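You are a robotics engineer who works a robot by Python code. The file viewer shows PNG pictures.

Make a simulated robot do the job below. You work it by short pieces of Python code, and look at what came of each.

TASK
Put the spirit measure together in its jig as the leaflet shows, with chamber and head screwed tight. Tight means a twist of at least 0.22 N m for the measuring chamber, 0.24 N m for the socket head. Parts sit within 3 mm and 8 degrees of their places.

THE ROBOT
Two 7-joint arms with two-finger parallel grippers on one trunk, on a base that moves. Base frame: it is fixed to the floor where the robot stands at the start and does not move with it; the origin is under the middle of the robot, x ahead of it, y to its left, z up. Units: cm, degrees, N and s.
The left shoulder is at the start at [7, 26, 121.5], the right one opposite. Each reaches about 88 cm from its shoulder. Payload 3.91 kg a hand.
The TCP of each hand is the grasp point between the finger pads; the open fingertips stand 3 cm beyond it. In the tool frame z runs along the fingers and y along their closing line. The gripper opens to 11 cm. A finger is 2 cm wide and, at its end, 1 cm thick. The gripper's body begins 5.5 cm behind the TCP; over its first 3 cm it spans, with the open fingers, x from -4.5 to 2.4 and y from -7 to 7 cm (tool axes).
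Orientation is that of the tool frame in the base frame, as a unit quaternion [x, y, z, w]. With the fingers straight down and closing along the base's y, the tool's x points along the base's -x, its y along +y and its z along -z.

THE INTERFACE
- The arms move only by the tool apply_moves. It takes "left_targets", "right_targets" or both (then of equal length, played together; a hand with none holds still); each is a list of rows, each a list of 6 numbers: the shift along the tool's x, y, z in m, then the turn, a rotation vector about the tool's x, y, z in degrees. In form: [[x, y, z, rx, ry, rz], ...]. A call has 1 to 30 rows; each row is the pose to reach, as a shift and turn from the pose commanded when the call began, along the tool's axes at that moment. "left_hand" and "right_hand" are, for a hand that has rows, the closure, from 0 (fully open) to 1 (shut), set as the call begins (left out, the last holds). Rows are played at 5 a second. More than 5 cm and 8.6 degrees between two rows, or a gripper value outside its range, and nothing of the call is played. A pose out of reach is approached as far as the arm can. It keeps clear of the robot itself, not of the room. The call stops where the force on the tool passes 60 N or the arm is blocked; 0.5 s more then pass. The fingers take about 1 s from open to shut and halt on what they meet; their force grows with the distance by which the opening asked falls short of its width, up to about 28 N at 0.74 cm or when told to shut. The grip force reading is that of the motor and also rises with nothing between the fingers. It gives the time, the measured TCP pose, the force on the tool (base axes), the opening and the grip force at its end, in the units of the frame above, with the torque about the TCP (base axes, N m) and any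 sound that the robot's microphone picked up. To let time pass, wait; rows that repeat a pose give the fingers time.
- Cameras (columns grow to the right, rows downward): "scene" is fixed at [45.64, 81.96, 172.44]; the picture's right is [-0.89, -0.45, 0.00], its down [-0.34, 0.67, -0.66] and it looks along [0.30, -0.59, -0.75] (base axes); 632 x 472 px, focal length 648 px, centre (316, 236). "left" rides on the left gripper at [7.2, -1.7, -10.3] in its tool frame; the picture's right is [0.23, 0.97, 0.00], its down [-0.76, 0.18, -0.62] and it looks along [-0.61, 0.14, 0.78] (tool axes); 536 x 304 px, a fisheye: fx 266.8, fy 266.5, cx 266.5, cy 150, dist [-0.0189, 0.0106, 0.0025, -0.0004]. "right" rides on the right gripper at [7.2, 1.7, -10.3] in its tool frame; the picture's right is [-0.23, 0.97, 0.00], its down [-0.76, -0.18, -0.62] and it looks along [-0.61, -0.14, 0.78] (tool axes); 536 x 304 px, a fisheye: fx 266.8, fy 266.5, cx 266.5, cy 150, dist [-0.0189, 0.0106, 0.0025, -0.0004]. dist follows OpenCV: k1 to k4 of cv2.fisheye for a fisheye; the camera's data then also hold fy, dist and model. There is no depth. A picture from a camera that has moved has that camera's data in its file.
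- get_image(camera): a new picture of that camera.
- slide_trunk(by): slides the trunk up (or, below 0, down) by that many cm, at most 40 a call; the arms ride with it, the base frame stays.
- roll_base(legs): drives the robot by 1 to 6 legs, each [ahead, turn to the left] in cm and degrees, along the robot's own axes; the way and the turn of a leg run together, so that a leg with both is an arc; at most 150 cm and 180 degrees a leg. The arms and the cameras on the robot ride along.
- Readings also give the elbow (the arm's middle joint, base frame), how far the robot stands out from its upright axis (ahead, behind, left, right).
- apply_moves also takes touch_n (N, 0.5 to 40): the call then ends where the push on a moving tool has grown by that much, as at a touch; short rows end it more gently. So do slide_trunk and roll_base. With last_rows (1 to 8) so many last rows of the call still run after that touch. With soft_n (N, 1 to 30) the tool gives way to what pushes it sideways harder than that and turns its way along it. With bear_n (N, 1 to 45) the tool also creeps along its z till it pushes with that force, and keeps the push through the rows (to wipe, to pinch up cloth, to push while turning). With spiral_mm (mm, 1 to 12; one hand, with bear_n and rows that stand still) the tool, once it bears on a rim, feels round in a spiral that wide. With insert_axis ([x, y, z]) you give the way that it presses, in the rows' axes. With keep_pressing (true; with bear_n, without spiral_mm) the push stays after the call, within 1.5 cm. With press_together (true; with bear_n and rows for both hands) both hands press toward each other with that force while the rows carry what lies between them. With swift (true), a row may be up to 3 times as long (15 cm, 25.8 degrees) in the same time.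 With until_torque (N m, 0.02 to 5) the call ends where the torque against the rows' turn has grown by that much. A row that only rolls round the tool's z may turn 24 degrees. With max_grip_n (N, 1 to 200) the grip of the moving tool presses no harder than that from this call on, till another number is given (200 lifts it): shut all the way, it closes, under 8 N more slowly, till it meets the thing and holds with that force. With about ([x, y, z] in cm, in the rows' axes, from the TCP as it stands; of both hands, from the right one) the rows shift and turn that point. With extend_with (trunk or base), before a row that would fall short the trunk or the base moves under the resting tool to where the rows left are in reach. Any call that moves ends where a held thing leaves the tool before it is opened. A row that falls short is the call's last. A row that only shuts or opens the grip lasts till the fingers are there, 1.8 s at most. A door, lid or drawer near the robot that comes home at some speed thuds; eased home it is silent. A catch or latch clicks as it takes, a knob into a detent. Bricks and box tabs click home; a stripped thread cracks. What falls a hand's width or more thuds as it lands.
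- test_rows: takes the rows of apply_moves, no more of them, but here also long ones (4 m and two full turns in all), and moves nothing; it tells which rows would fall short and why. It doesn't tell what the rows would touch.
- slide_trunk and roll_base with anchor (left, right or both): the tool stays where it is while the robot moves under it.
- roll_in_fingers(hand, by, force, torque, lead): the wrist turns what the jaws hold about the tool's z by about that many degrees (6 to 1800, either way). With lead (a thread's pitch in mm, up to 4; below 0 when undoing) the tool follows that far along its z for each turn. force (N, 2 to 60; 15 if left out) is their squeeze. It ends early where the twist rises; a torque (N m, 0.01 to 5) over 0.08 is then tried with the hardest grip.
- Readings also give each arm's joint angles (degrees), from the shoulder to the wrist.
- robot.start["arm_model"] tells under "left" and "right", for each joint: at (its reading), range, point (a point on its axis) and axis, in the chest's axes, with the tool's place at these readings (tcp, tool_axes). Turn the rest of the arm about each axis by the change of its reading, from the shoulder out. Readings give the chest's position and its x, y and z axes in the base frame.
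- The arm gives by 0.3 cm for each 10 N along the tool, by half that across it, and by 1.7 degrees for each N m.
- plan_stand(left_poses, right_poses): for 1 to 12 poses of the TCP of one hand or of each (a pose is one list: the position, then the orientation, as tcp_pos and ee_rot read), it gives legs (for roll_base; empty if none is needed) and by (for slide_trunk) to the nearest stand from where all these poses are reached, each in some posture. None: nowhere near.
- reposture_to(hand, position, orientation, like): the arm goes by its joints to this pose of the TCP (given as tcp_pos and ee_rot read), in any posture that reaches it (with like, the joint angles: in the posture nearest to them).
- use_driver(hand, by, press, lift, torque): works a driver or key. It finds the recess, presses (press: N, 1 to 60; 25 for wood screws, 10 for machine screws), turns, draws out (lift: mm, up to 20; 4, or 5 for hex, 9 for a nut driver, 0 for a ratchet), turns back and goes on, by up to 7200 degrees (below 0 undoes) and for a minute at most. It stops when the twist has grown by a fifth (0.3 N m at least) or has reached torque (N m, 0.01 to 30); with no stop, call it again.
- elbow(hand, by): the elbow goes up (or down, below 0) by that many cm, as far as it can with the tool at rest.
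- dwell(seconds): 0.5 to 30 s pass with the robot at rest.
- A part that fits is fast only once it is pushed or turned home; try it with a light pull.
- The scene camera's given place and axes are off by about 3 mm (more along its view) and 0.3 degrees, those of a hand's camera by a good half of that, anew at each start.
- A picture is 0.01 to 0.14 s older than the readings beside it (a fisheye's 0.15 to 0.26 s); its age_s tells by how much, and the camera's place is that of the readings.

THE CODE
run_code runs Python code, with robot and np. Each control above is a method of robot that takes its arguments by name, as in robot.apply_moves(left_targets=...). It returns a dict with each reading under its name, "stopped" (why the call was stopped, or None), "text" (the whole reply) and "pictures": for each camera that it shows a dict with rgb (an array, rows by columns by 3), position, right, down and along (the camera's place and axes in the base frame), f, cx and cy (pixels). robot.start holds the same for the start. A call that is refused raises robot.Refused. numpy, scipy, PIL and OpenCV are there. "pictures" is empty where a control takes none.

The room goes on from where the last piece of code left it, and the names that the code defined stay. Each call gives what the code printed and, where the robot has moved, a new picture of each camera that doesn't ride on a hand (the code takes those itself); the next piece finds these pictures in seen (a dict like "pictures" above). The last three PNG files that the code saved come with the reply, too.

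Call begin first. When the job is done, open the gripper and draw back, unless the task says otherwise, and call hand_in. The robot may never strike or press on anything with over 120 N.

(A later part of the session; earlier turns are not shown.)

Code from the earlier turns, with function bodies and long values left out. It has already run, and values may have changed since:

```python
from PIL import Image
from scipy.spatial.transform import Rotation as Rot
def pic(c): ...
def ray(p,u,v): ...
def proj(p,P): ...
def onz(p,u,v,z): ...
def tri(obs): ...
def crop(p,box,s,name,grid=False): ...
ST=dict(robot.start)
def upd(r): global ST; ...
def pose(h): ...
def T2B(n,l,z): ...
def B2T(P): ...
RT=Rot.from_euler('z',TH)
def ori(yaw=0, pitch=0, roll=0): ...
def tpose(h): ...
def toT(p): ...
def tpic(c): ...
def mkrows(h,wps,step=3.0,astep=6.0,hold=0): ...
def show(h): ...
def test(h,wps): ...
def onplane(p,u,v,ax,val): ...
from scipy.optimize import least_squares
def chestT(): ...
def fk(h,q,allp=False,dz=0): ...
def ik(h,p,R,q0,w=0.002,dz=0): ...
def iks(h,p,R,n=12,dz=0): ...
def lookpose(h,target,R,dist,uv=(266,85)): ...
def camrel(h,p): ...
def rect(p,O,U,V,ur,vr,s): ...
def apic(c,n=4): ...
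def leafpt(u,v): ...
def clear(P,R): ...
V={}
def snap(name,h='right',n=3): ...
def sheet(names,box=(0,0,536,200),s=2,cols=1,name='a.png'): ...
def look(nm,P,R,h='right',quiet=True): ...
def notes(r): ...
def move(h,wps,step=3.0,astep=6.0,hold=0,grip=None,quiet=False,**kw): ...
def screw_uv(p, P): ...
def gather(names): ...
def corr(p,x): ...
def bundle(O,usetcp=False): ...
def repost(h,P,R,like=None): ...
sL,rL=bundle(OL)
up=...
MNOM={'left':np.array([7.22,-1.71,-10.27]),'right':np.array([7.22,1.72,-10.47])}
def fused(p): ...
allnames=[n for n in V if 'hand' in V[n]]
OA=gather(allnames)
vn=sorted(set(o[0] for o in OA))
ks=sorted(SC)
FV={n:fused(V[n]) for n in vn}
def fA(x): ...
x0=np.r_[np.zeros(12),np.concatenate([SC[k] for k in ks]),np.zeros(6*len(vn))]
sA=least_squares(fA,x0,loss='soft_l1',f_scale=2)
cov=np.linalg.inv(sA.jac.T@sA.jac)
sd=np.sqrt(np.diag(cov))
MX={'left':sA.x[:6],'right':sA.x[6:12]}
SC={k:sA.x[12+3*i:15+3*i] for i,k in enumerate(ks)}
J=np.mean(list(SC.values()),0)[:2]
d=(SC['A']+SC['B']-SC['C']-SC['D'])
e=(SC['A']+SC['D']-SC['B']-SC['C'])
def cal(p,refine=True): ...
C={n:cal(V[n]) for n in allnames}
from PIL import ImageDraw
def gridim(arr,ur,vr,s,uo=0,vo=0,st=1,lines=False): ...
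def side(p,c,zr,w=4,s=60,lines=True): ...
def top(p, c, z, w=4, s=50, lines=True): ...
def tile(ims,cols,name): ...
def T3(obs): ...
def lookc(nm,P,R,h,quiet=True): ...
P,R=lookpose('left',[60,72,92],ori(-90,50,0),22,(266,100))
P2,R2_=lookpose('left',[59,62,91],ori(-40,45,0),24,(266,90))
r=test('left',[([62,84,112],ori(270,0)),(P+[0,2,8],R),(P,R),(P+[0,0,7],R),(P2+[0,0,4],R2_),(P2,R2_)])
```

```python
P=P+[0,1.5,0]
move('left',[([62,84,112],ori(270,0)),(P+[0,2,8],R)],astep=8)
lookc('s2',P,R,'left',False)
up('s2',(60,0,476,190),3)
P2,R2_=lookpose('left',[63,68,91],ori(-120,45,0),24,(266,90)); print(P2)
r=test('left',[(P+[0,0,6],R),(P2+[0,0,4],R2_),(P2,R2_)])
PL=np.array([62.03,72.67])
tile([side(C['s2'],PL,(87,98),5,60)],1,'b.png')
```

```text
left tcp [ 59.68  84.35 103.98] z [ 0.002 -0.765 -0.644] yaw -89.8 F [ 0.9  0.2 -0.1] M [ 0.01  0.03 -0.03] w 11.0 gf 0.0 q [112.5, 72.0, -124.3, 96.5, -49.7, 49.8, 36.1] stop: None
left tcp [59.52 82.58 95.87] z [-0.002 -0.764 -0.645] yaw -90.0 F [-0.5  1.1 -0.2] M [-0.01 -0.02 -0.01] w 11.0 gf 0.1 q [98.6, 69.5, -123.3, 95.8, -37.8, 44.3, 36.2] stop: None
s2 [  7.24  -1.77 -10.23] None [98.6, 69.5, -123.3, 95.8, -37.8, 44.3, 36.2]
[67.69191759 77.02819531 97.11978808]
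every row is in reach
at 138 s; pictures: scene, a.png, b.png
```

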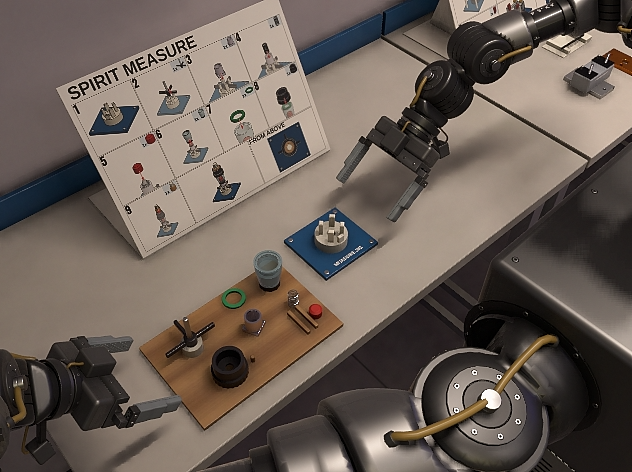

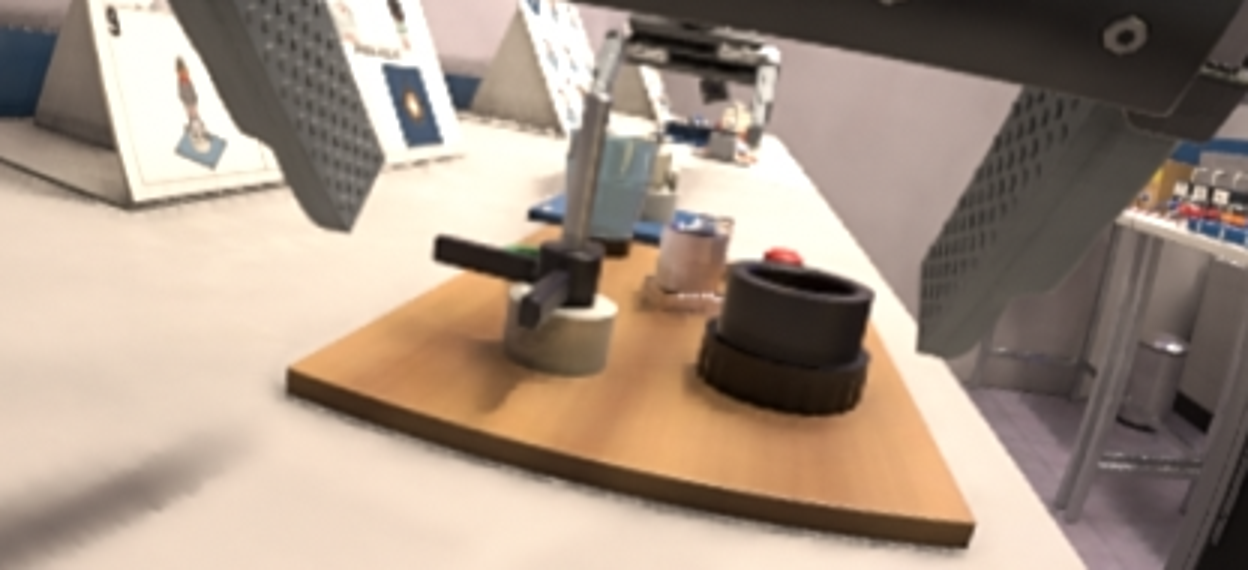

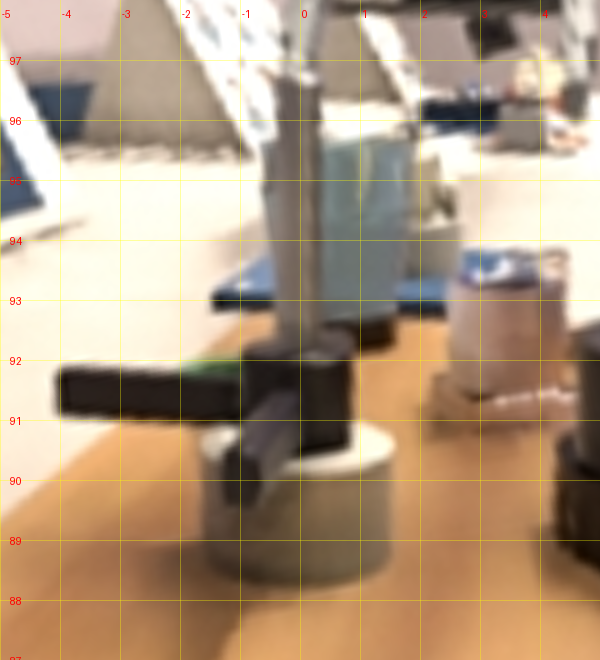

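```python
P2=P2+[0.7,1.2,0.5]
move('left',[(P+[0,0,6],R),(P2+[0,0,4],R2_)],astep=8,quiet=True)
lookc('s3',P2,R2_,'left',False)
up('s3',(100,0,436,170),4)
print('barrel',T3([('c180',334,90),('c90b',289,50.5),('c45',301,72.5),('c135',238,77.5),('c180b',211.5,62),('b270b',232,100),('b320',221.5,42.5)]))
print('ring',T3([('c180',354.5,33),('c90b',227.5,22.5),('c45',243,84.5),('c135',212.5,16.5),('b270b',286.5,106.5),('b320',254.5,83)]))
print('chamber',T3([('c45',210,46),('c180b',303,33.5),('c270',294,82),('b320',196,126.5),('k90',223,89.5),('k90b',211.5,60)]))
print('head',T3([('c180',261.5,105),('c90b',305,126),('c135',204.5,137),('b180',254.5,55),('b270b',207,28),('c90',333,22)]))
print('red',T3([('c135',334.5,65),('c180b',288.5,108.5),('c270',197,63),('b180b',353.5,78),('b320',140.5,57),('k90',322,36.5)]))
```

```text
left tcp [68.44 78.11 97.64] z [-0.355 -0.609 -0.709] yaw -119.9 F [-0.  -0.2  0.1] M [ 0.01  0.01 -0.01] w 11.0 gf 0.1 q [99.8, 34.9, -135.6, 61.9, -56.1, 69.8, 1.5] stop: None
s3 [  7.15  -1.71 -10.22] None [99.8, 34.9, -135.6, 61.9, -56.1, 69.8, 1.5]
barrel (array([58.92, 63.59, 91.71]), [0.11, 0.14, 0.04, 0.12, 0.1, 0.17, 0.15])
ring (array([65.17, 62.7 , 89.02]), [0.07, 0.09, 0.07, 0.1, 0.12, 0.06])
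chamber (array([63.96, 56.45, 94.03]), [0.09, 0.09, 0.07, 0.05, 0.12, 0.11])
head (array([55.26, 70.87, 92.03]), [0.04, 0.09, 0.18, 0.23, 0.07, 0.24])
red (array([54.63, 54.9 , 90.08]), [0.08, 0.06, 0.04, 0.04, 0.08, 0.08])
at 141 s; pictures: scene, a.png
```

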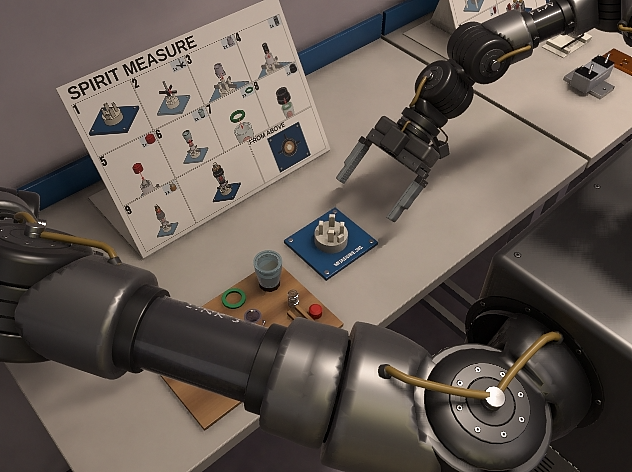

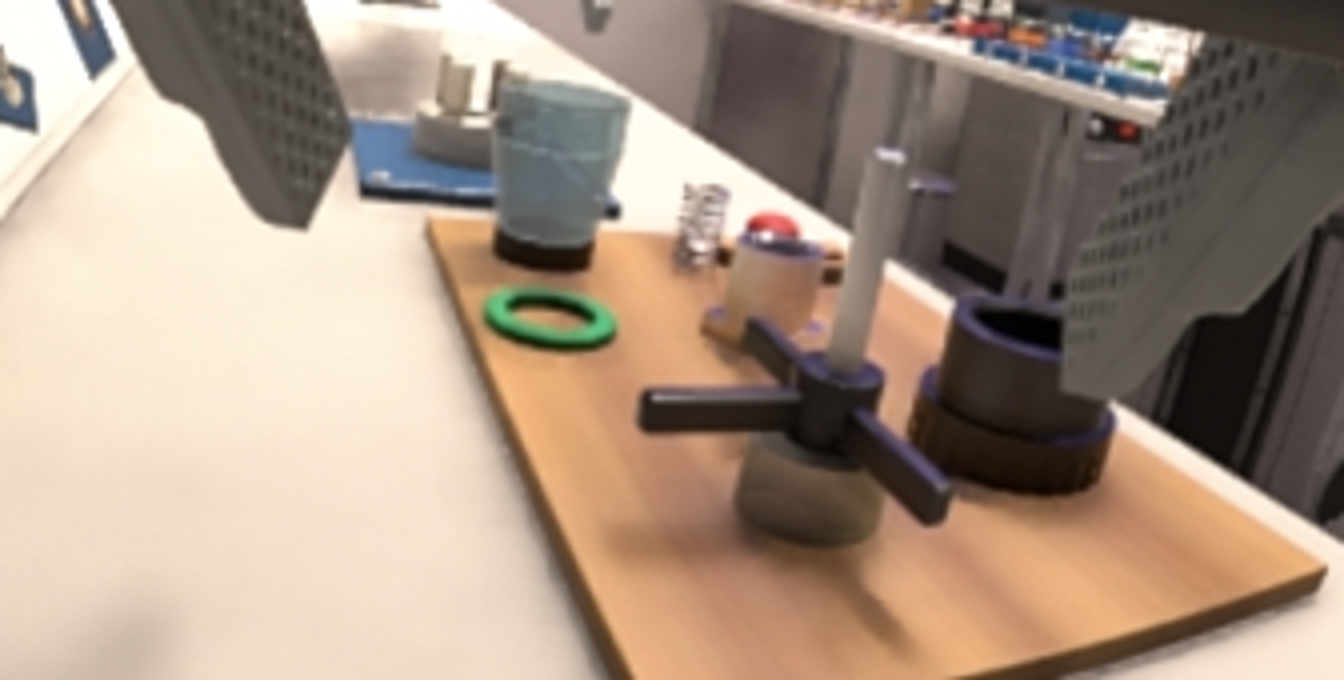

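```python
move('left',[(P2+[0,0,8],R2_),([62,73,108],ori(180))],astep=8)
BA=np.array([58.92,63.59]);RG=np.array([65.17,62.7]);CH=np.array([63.96,56.45]);HD=np.array([55.26,70.87]);RC=np.array([54.63,54.9])
print('spring',T3([('c135',309,47),('c180b',285.5,83),('c270',233,63),('k90',287.5,61.5),('k90b',279,32),('k135',276,19.5)]))
SP=np.array([58.7,56.0])
tile([side(C['s3'],BA,(88,95),3,55),side(C['s2'],BA,(88,95),3,55),side(C['s2'],HD,(88,95),3,55),side(C['s3'],CH,(88,95),3,55),
side(C['s1'],SP,(88,95),3,55),side(C['s3'],SP,(88,95),3,55),side(C['s1'],RC,(88,95),3,55),side(C['s3'],RG,(88,95),3,55)],4,'a.png')
tile([top(C[n],BA,89.3,3,55) for n in ['c45','c135','c90b','k90b']]+[top(C[n],BA,91.7,3,55) for n in ['c45','c135','c90b','k90b']],4,'b.png')
```

```text
left tcp [ 61.97  73.09 108.03] z [ 0.002  0.002 -1.   ] yaw 179.7 F [-1.1 -0.1 -0.2] M [ 0.01 -0.01  0.  ] w 11.0 gf 0.0 q [125.2, 37.4, -125.3, 114.7, -67.4, 19.7, -18.2] stop: None
spring (array([58.22, 56.21, 91.57]), [0.19, 0.12, 0.12, 0.1, 0.24, 0.14])
at 144 s; pictures: scene, a.png, b.png
```

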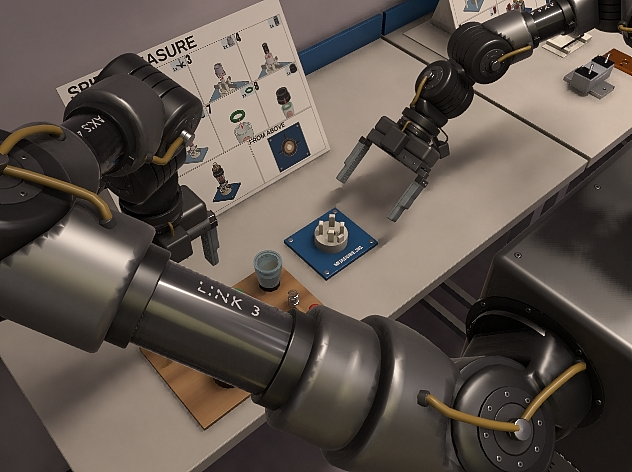

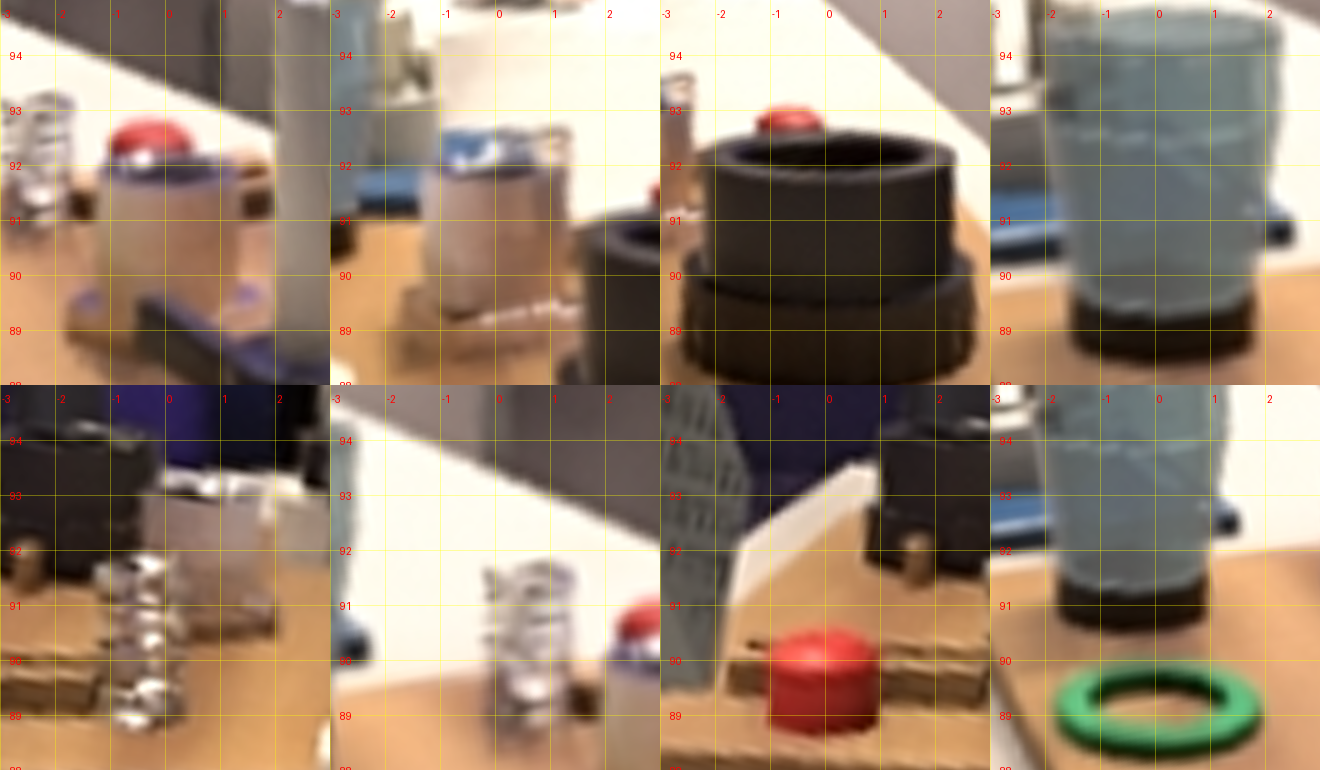

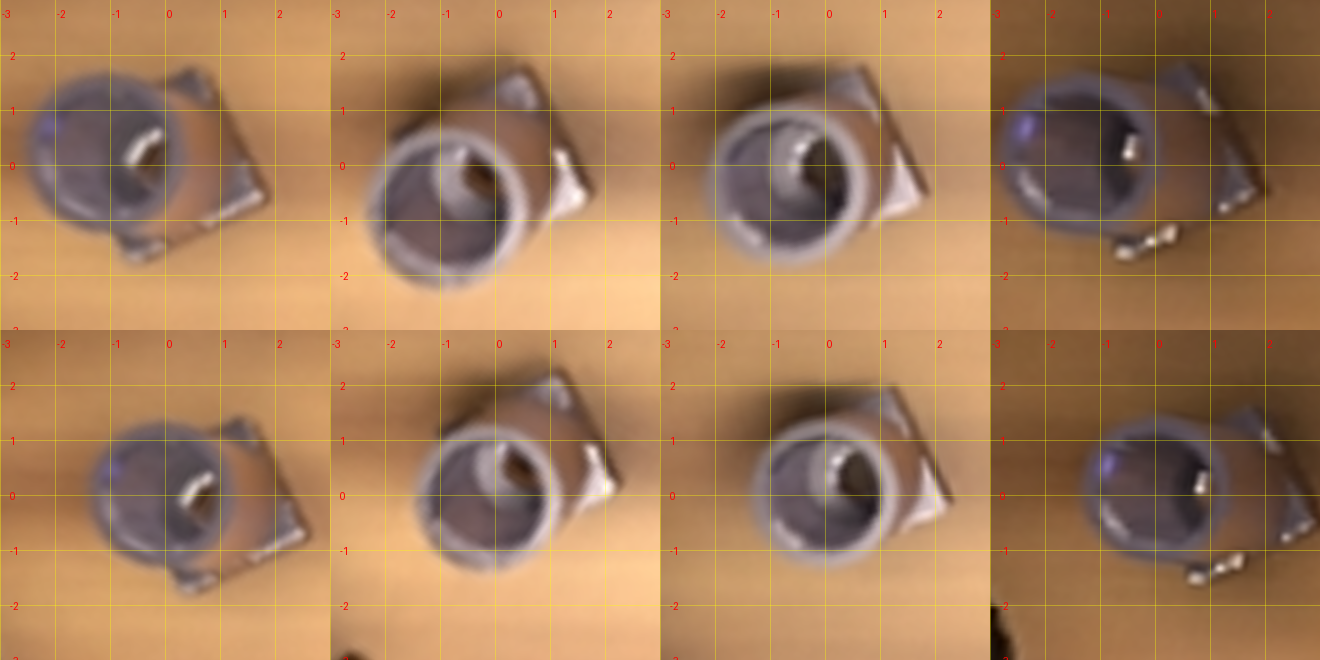

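```python
def rawpose(h):
    p,R=pose(h); return B2T(p),RT.inv()*R
CM={}
for h in ['left','right']:
    CM[h]=Rot.from_matrix([p['R'].as_matrix().T@np.array([p['right'],p['down'],p['along']]).T for p in V.values() if p.get('hand')==h]).mean()
def meas(h):
    P,R=rawpose(h); p=tpic(h)
    Rc=Rot.from_matrix(np.array([p['right'],p['down'],p['along']]).T)*CM[h].inv()
    Rm=Rot.concatenate([R,Rc]).mean([0.4,0.6])
    Pc=p['position']-Rm.apply(MNOM[h])
    return 0.55*P+0.45*Pc,Rm
EST={}
def sync(h): EST[h]=meas(h)
for h in ['left','right']: sync(h)
def tpose(h): return EST[h][0].copy(),EST[h][1]
def snap(name,h='right',n=3):
    p=apic(h,n); P,R=rawpose(h); p['tcp']=P; p['R']=R; p['hand']=h; V[name]=p; C[name]=cal(p); return C[name]
def show(h):
    p,R=tpose(h); pr,_=rawpose(h)
    z=R.apply([0,0,1]);y=R.apply([0,1,0])
    print(h,'est',p.round(2),'raw',pr.round(2),'z',z.round(3),'yaw',round(np.degrees(np.arctan2(-y[0],y[1])),1),'F',B2T(ST[h+'_ft_force']).round(1),'M',B2T(ST[h+'_moment']).round(2),'w',ST[h+'_grip_width'],'gf',ST[h+'_grip_force'],'q7',ST[h+'_joint angles'][6],'stop:',ST['stopped'])
def move(h,wps,step=3.0,astep=6.0,hold=0,grip=None,quiet=False,**kw):
    rows=mkrows(h,wps,step,astep,hold)
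    if len(rows)>30:
        if len(wps)>1:
            for w in wps:
                r=move(h,[w],step,astep,hold,grip,True,**kw)
                if r['stopped'] or 'out of reach' in r['text']: break
        else:
            p0,R0_=tpose(h);pb,Rb=wps[0];Rb=R0_ if Rb is None else Rb
            mid=((p0+np.array(pb))/2,R0_*Rot.from_rotvec((R0_.inv()*Rb).as_rotvec()/2))
            r=move(h,[mid],step,astep,0,grip,True,**kw)
            if not (r['stopped'] or 'out of reach' in r['text']): r=move(h,[(pb,Rb)],step,astep,hold,grip,True,**kw)
        if not quiet: show(h)
        return r
    a={h+'_targets':rows}
    if grip is not None: a[h+'_hand']=grip
    p0,R0_=tpose(h)
    r=upd(robot.apply_moves(**a,**kw)); notes(r)
    Pp=p0+R0_.apply(np.array(rows[-1][:3])*100); Rp=R0_*Rot.from_rotvec(rows[-1][3:],degrees=True)
    Pm,Rm=meas(h)
    if r['stopped'] or 'out of reach' in r['text'] or np.linalg.norm(Pm-Pp)>0.35 or np.degrees((Rm.inv()*Rp).magnitude())>1 or any(k in kw for k in ('bear_n','soft_n','spiral_mm')):
        EST[h]=(Pm,Rm)
    else:
        k=0.5 if np.linalg.norm(Pp-p0)>1.5 or np.degrees((R0_.inv()*Rp).magnitude())>5 else 0.2
        EST[h]=(Pp+k*(Pm-Pp),Rot.concatenate([Rp,Rm]).mean([1-k,k]))
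    if not quiet: show(h)
    return r
def cl(w): return float(1-w/11)
def grip(h,val,n=3,**kw):
    r=upd(robot.apply_moves(**{h+'_targets':[[0]*6]*n,h+'_hand':val},**kw)); notes(r); show(h); return r
def mark(p,Ps,box,s,name=None,col=(0,255,0)):
    im=crop(p,box,s,None); d=ImageDraw.Draw(im)
    for Q in Ps:
        Q=np.asarray(Q,float)
        if Q.ndim==1:
            u,v=(proj(p,Q)-box[:2]+.5)*s; d.line([u-4,v,u+4,v],fill=col); d.line([u,v-4,u,v+4],fill=col)
        else:
            for u,v in (proj(p,Q)-box[:2]+.5)*s: d.ellipse([u-.7,v-.7,u+.7,v+.7],fill=col)
    if name: im.save(name)
    return im
def circ(c,z,r,n=36):
    a=np.linspace(0,2*np.pi,n,endpoint=False); return np.c_[c[0]+r*np.cos(a),c[1]+r*np.sin(a),np.full(n,z)]
move('left',[([PL[0],PL[1],103],ori(180))],grip=cl(4),hold=1)
move('left',[([PL[0],PL[1],96.9],ori(180))],step=1.5,hold=2,touch_n=4)
p=snap('g1','left')
mark(p,[circ(PL,96.6,.4,12),circ(PL,92.2,.9,16),[62.0,68.54,91.5],[66.13,72.66,91.5],[62.06,76.78,91.5]],(150,20,390,190),5,'a.png')
```

```text
left est [ 61.98  72.63 103.  ] raw [ 61.9   72.64 103.03] z [ 0.001 -0.003 -1.   ] yaw -179.9 F [ 0.2 -0.   0.8] M [-0.03 -0.    0.  ] w 4.01 gf 0.0 q7 -16.8 stop: None
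left est [62.01 72.69 96.95] raw [62.01 72.73 96.99] z [ 0.    -0.002 -1.   ] yaw -180.0 F [-0.4  0.5 -0.6] M [0.01 0.04 0.  ] w 4.01 gf 0.1 q7 -18.4 stop: None
at 149 s; pictures: scene, a.png
```

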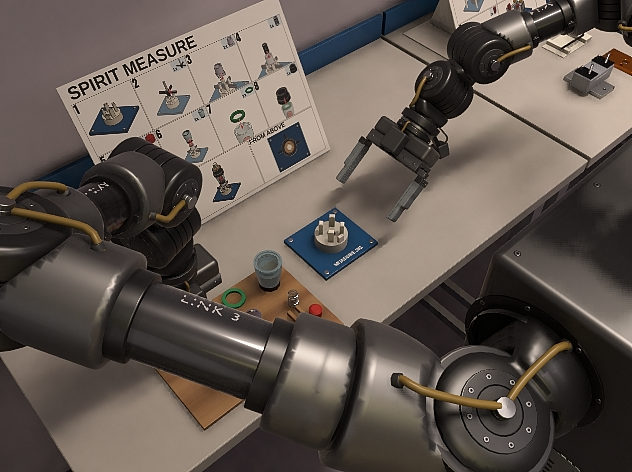

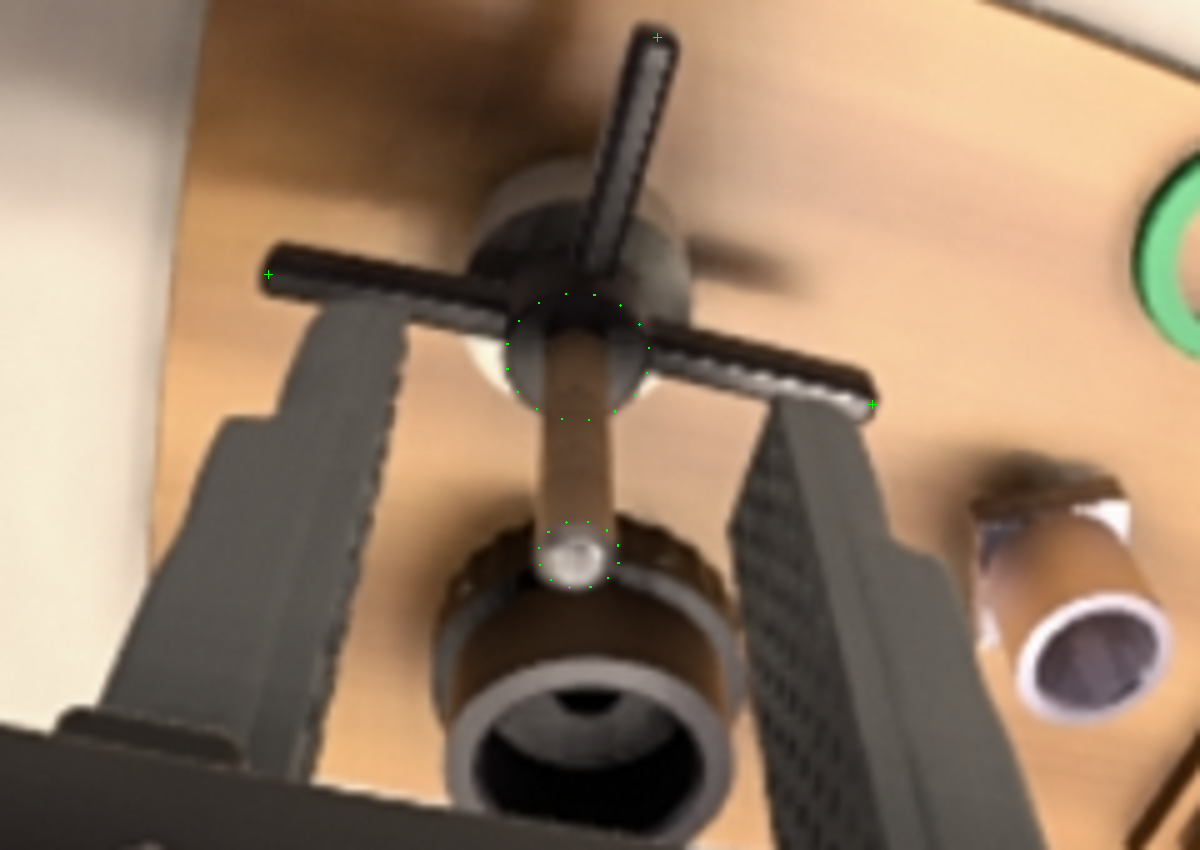

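```python
grip('left',1.0,n=6,max_grip_n=20)
p=snap('g2','left')
P,R=tpose('left')
move('left',[(P+[0,0,2.5],R)],step=0.5,touch_n=8)
move('left',[(P+[0,0,8],R)],hold=2)
p2=snap('g3','left')
def fingers(h,w):
    P,R=tpose(h); return [P+R.apply([x,y*w/2,z]) for x in(-1,1) for y in(-1,1) for z in (3,0)]
tile([crop(p,(170,20,370,190),3,None),mark(p2,fingers('left',0.8),(170,20,370,190),3)],2,'a.png')
```

```text
left est [62.01 72.69 96.95] raw [62.01 72.74 96.95] z [ 0.    -0.002 -1.   ] yaw -180.0 F [-0.6  0.3  0.1] M [ 0.   -0.01  0.02] w 0.71 gf 22.2 q7 -18.4 stop: None
left est [62.09 72.71 99.46] raw [62.15 72.77 99.46] z [ 0.    -0.004 -1.   ] yaw -180.0 F [-0.5 -0.1  0.1] M [ 0.05 -0.01 -0.04] w 0.71 gf 22.8 q7 -17.9 stop: None
left est [ 61.98  72.67 105.  ] raw [ 62.04  72.64 105.06] z [-0.001 -0.004 -1.   ] yaw -180.0 F [-0.5  0.4 -0.5] M [-0.02 -0.02 -0.04] w 0.71 gf 22.7 q7 -17.2 stop: None
at 154 s; pictures: scene, a.png
```

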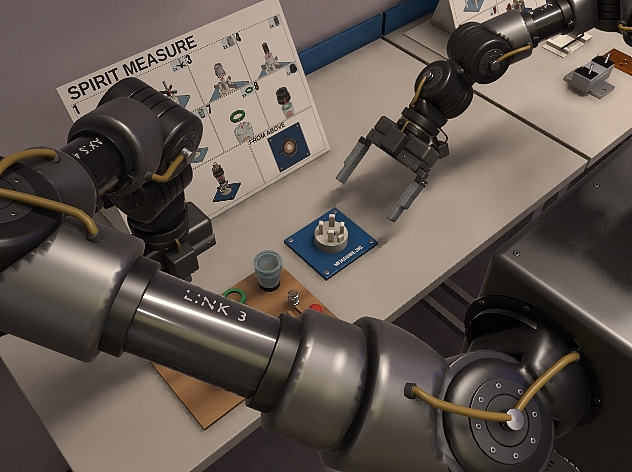

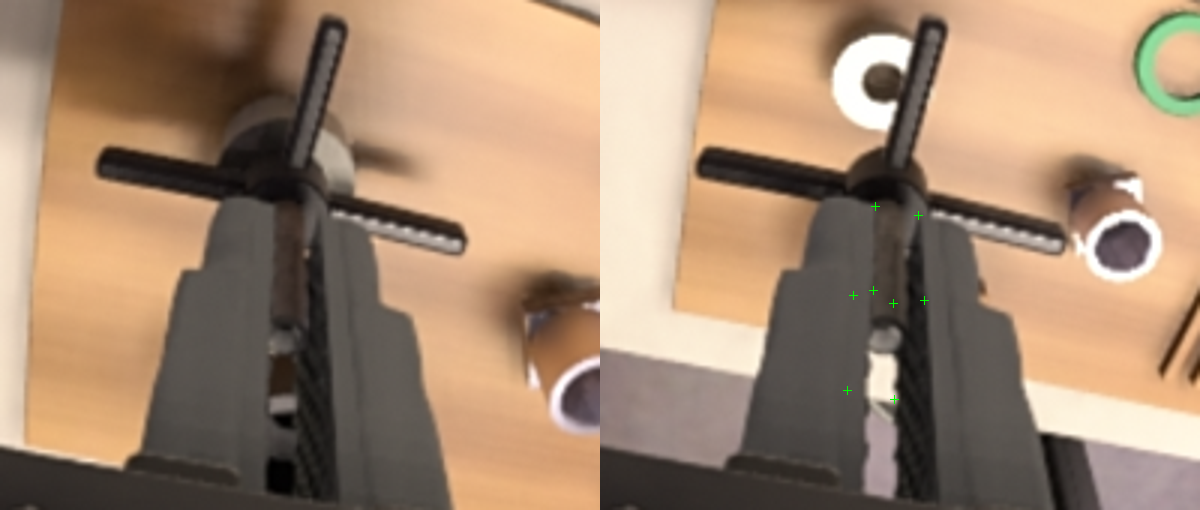

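```python
move('left',[([62,72.6,107],ori(180)),([J[0],J[1],107],ori(179.5))],quiet=True)
move('left',[([J[0],J[1],102.5],ori(179.5))],step=1.5,hold=2)
def views(tag,zr=(90,100),w=4,s=70):
    a=snap(tag+'R','right'); b=snap(tag+'L','left')
    print('screws',a['nscrew'],b['nscrew'])
    return a,b
def tcp_from(b):
    # TCP pose implied by the screw-refined camera
    h=b['hand']; M=np.array([b['right'],b['down'],b['along']]).T
    M0=M@Rot.from_rotvec(MX[h][3:],degrees=True).as_matrix().T
    R=Rot.from_matrix(M0)*CM[h].inv()
    return b['position']-M0@MX[h][:3]-R.apply(MNOM[h]),R
a,b=views('p1'); print(tcp_from(b)[0].round(2))
tile([side(a,J,(90,100),4,70),mark(b,[circ(J,90.87,.67,16),circ(J,90.87,2.8)],(190,0,340,150),5)],2,'a.png')
```

```text
left est [ 63.94  42.88 102.44] raw [ 63.97  42.8  102.42] z [ 0.     0.002 -1.   ] yaw 179.6 F [0.1 0.6 0.2] M [-0.01  0.02  0.01] w 0.71 gf 22.3 q7 2.9 stop: None
screws 1 1
[ 63.88  42.8  102.4 ]
at 159 s; pictures: scene, a.png
```

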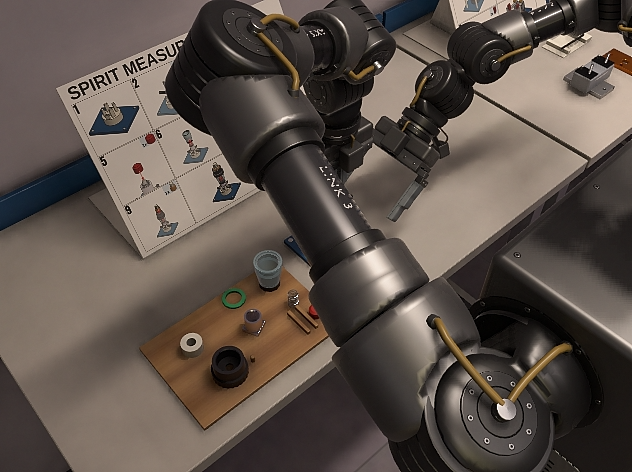

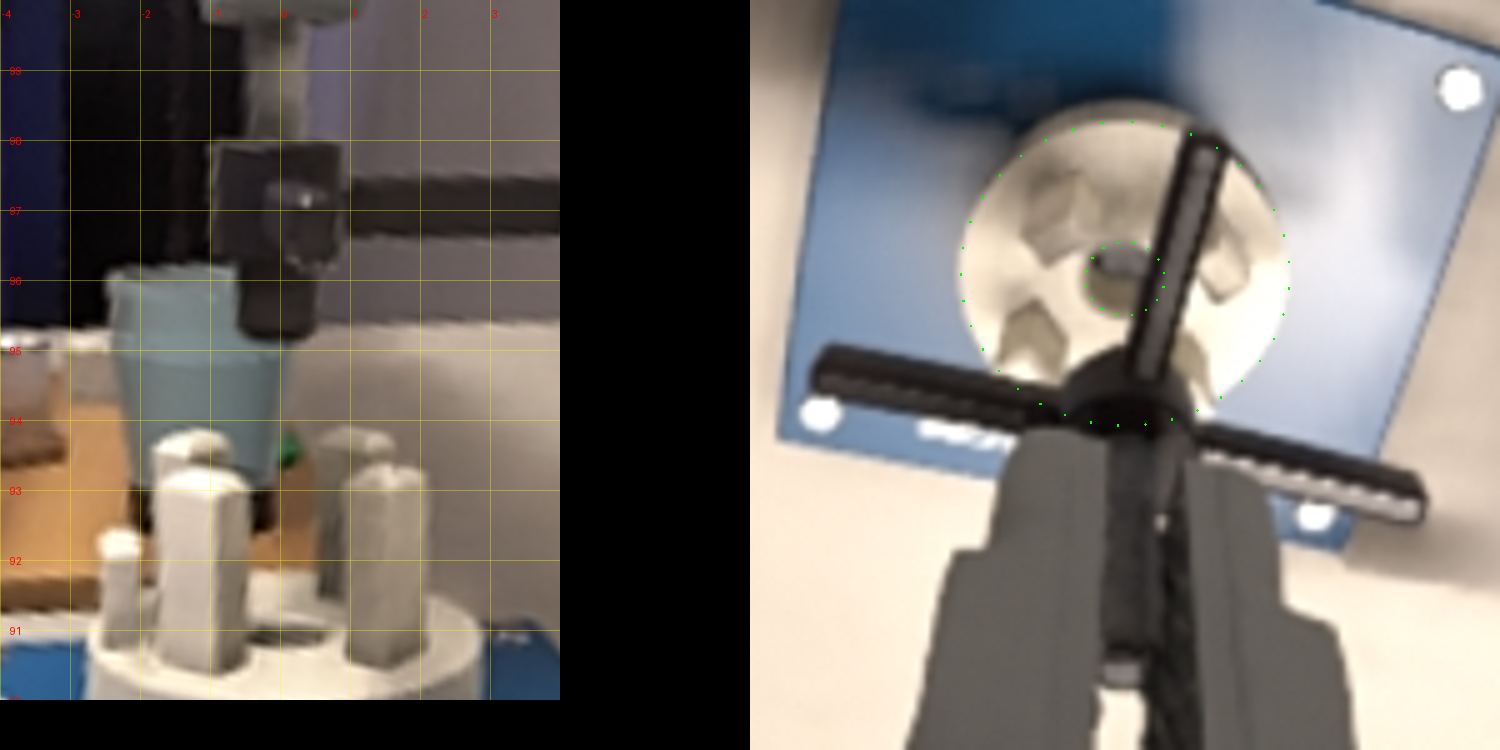

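```python
P,R=tpose('left')
EST['left']=(np.array([63.89,42.83,P[2]]),R)
move('left',[([J[0]+0.02,J[1],101.5],ori(179.5)),([J[0]+0.02,J[1],98.5],ori(179.5))],step=0.6,hold=2,touch_n=3)
a,b=views('p2'); print(tcp_from(b)[0].round(2))
tile([side(a,J,(89,97),4,85),mark(b,[circ(J,90.87,.67,16),circ(J,90.87,2.8)],(190,10,340,150),5)],2,'a.png')
```

```text
left est [64.   42.89 98.47] raw [64.02 42.93 98.46] z [-0.     0.001 -1.   ] yaw 179.6 F [ 0.2 -0.2 -0.4] M [-0.05 -0.02  0.01] w 0.71 gf 22.2 q7 2.9 stop: None
screws 1 2
[63.96 42.9  98.46]
at 161 s; pictures: scene, a.png
```

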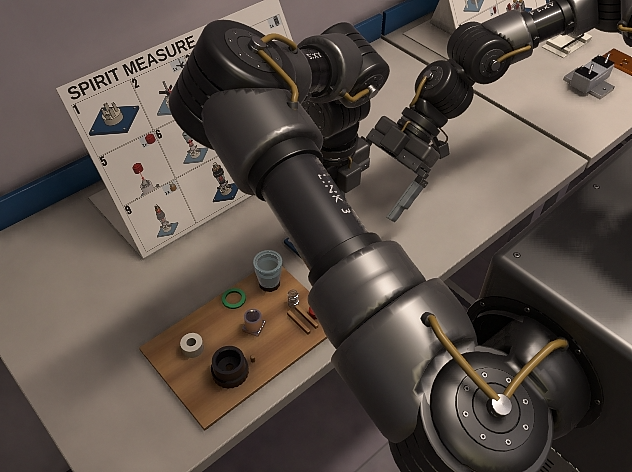

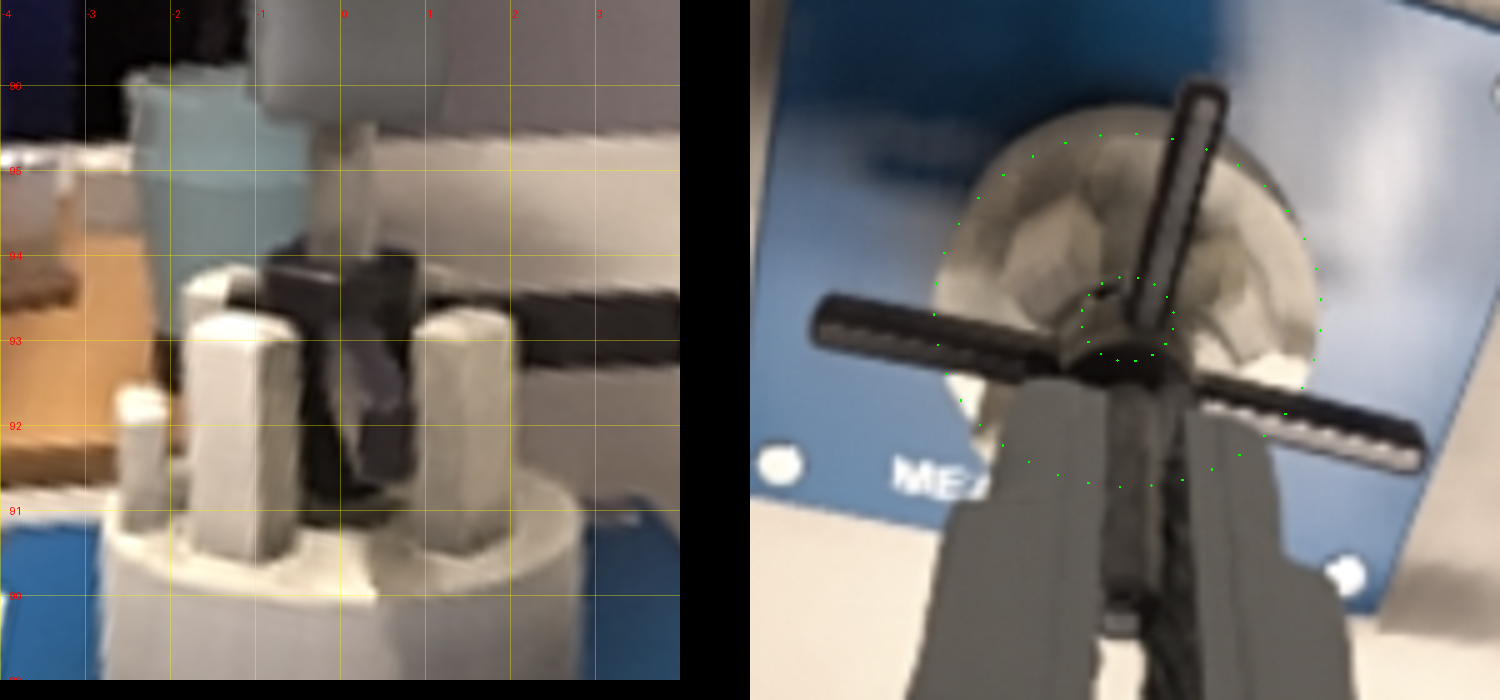

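```python
def fmean(h,t=0.6):
    r=upd(robot.dwell(seconds=t)); F=B2T(ST[h+'_ft_force']); return F
def down(h,dz,step=0.1,touch=3,**kw):
    P,R=tpose(h); return move(h,[(P+[0,0,-dz],R)],step=step,touch_n=touch,**kw)
down('left',1.7,0.12,4)
print(fmean('left'))
a,b=views('p3'); print(tcp_from(b)[0].round(2))
tile([side(a,J,(89,97),4,85)],2,'a.png')
```

```text
>> stopped in row 15 (left hand): the force on the tool changed by as much as was asked; the commanded pose now lies on the row's line, as far along as the tool got
left est [64.04 42.85 97.16] raw [64.06 42.93 97.19] z [ 0.     0.002 -1.   ] yaw 179.6 F [ 0.9 -0.6  1.2] M [ 0.05 -0.01  0.01] w 0.71 gf 22.1 q7 2.6 stop: stopped in row 15 (left hand): the force on the tool changed by as much as was asked; the commanded pose now lies on the row's line, as far along as the tool got
[-0.09196012  0.50154096  0.4       ]
screws 1 1
[64.02 42.83 97.17]
at 165 s; pictures: scene, a.png
```

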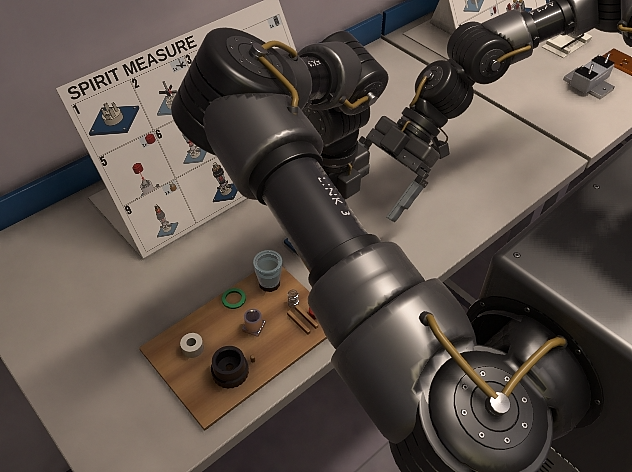

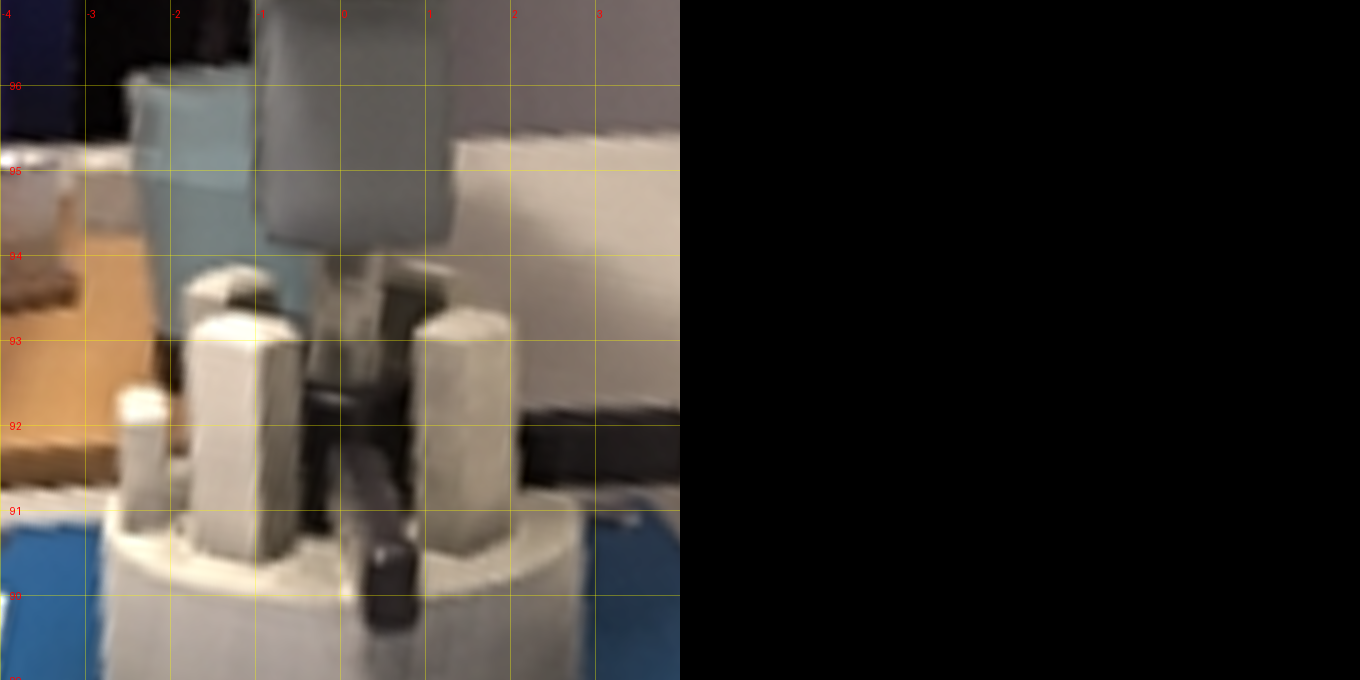

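```python
_notes=notes
def notes(r):
    for ln in r['text'].split('\n'):
        k=ln.split(':')[0]
        if k in ('clock','trunk travel left (down, up)','robot x, y, heading','stands out','chest position','chest axes') or k.startswith('left_') or k.startswith('right_') or 'joints allow' in k: continue
        print('   >>',ln.replace('; the commanded pose now lies on the row\'s line, as far along as the tool got',''))
def show(h):
    p,R=tpose(h); pr,_=rawpose(h)
    z=R.apply([0,0,1]);y=R.apply([0,1,0])
    print(h,'est',p.round(2),'raw',pr.round(2),'z',z.round(3),'yaw',round(np.degrees(np.arctan2(-y[0],y[1])),1),'F',B2T(ST[h+'_ft_force']).round(1),'M',B2T(ST[h+'_moment']).round(2),'w',ST[h+'_grip_width'],'gf',ST[h+'_grip_force'],'q7',ST[h+'_joint angles'][6],'STOP' if ST['stopped'] else '')
grip('left',cl(5),n=5)
P,R=tpose('left'); move('left',[(P+[0,0,5],R)],step=1.5,hold=2)
a,b=views('p4')
tile([side(a,J,(89,98),3,80),mark(b,[circ(J,96.85,.4,12),circ(J,90.87,2.8)],(190,10,340,150),5)],2,'a.png')
```

```text
left est [64.04 42.85 97.16] raw [64.01 43.01 97.19] z [ 0.     0.002 -1.   ] yaw 179.6 F [ 0.1  0.8 -0.1] M [-0.01  0.06 -0.01] w 4.98 gf 0.2 q7 2.7 
left est [ 64.01  42.95 102.11] raw [ 64.    43.09 102.03] z [ 0.     0.002 -1.   ] yaw 179.6 F [-0.4 -0.7  0. ] M [-0.03 -0.    0.  ] w 4.98 gf 0.1 q7 2.9 
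screws 2 1
at 169 s; pictures: scene, a.png
```

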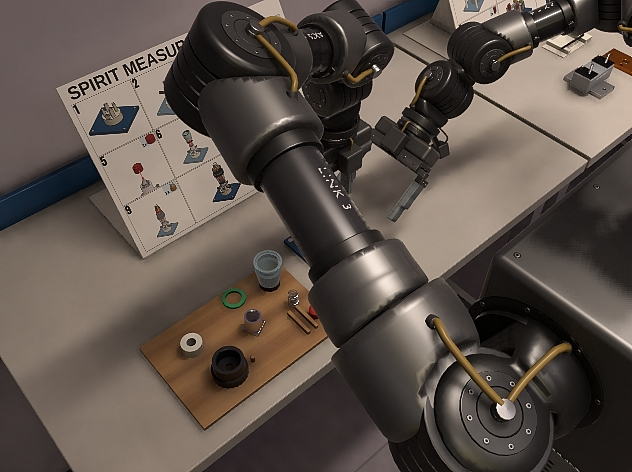

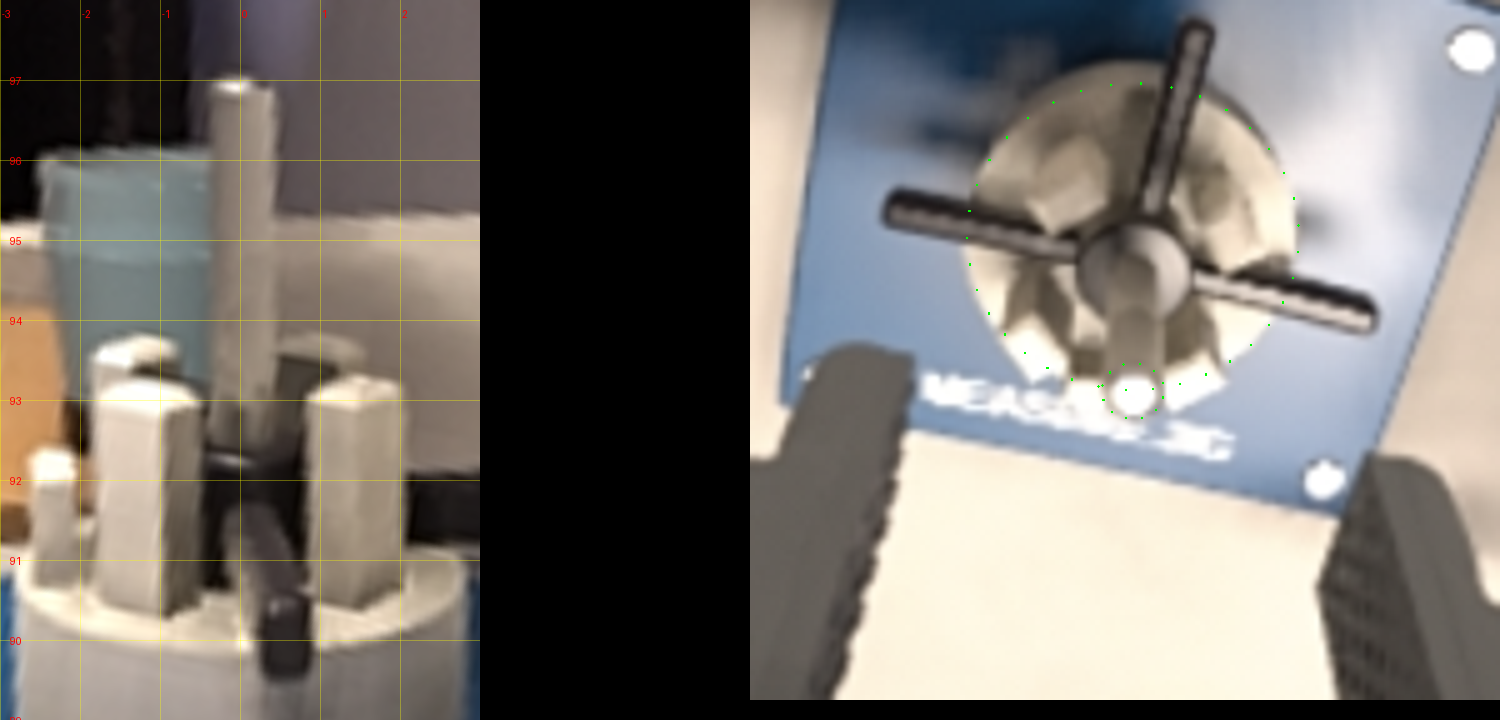

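```python
move('left',[([J[0],J[1],106],ori(179.5)),([BA[0],BA[1],105],ori(162.6))],quiet=True)
move('left',[([BA[0],BA[1],97],ori(162.6))],hold=2,grip=cl(5.5))
p=snap('b1','left')
move('left',[([BA[0],BA[1],97],ori(100))],hold=2,astep=8)
p2=snap('b2','left')
def sq(c,z,a,yaw):
    cs=[np.array([c[0]+a/np.sqrt(2)*np.cos(np.radians(yaw+90*i)),c[1]+a/np.sqrt(2)*np.sin(np.radians(yaw+90*i)),z]) for i in range(5)]
    return np.vstack([np.linspace(cs[i],cs[i+1],8,endpoint=False) for i in range(4)])
tile([mark(q,[circ(BA,91.95,1.275,24),sq(BA,89.5,2.65,-17.4)],(220,40,310,130),7) for q in (p,p2)],2,'a.png')
tile([top(q,BA,z,2.5,80) for q in (p,p2) for z in (89.5,91.95)],4,'b.png')
```

```text
left est [58.97 63.65 97.  ] raw [59.06 63.74 97.  ] z [ 0.001 -0.001 -1.   ] yaw 162.5 F [-0.1  0.4  0.4] M [-0.03  0.01 -0.02] w 5.48 gf 0.0 q7 -18.5 
left est [58.93 63.63 96.96] raw [58.94 63.75 96.89] z [-0.  0. -1.] yaw 100.0 F [-0.  -0.2  0.7] M [ 0.    0.   -0.01] w 5.48 gf 0.0 q7 -80.3
at 175 s; pictures: scene, a.png, b.png
```

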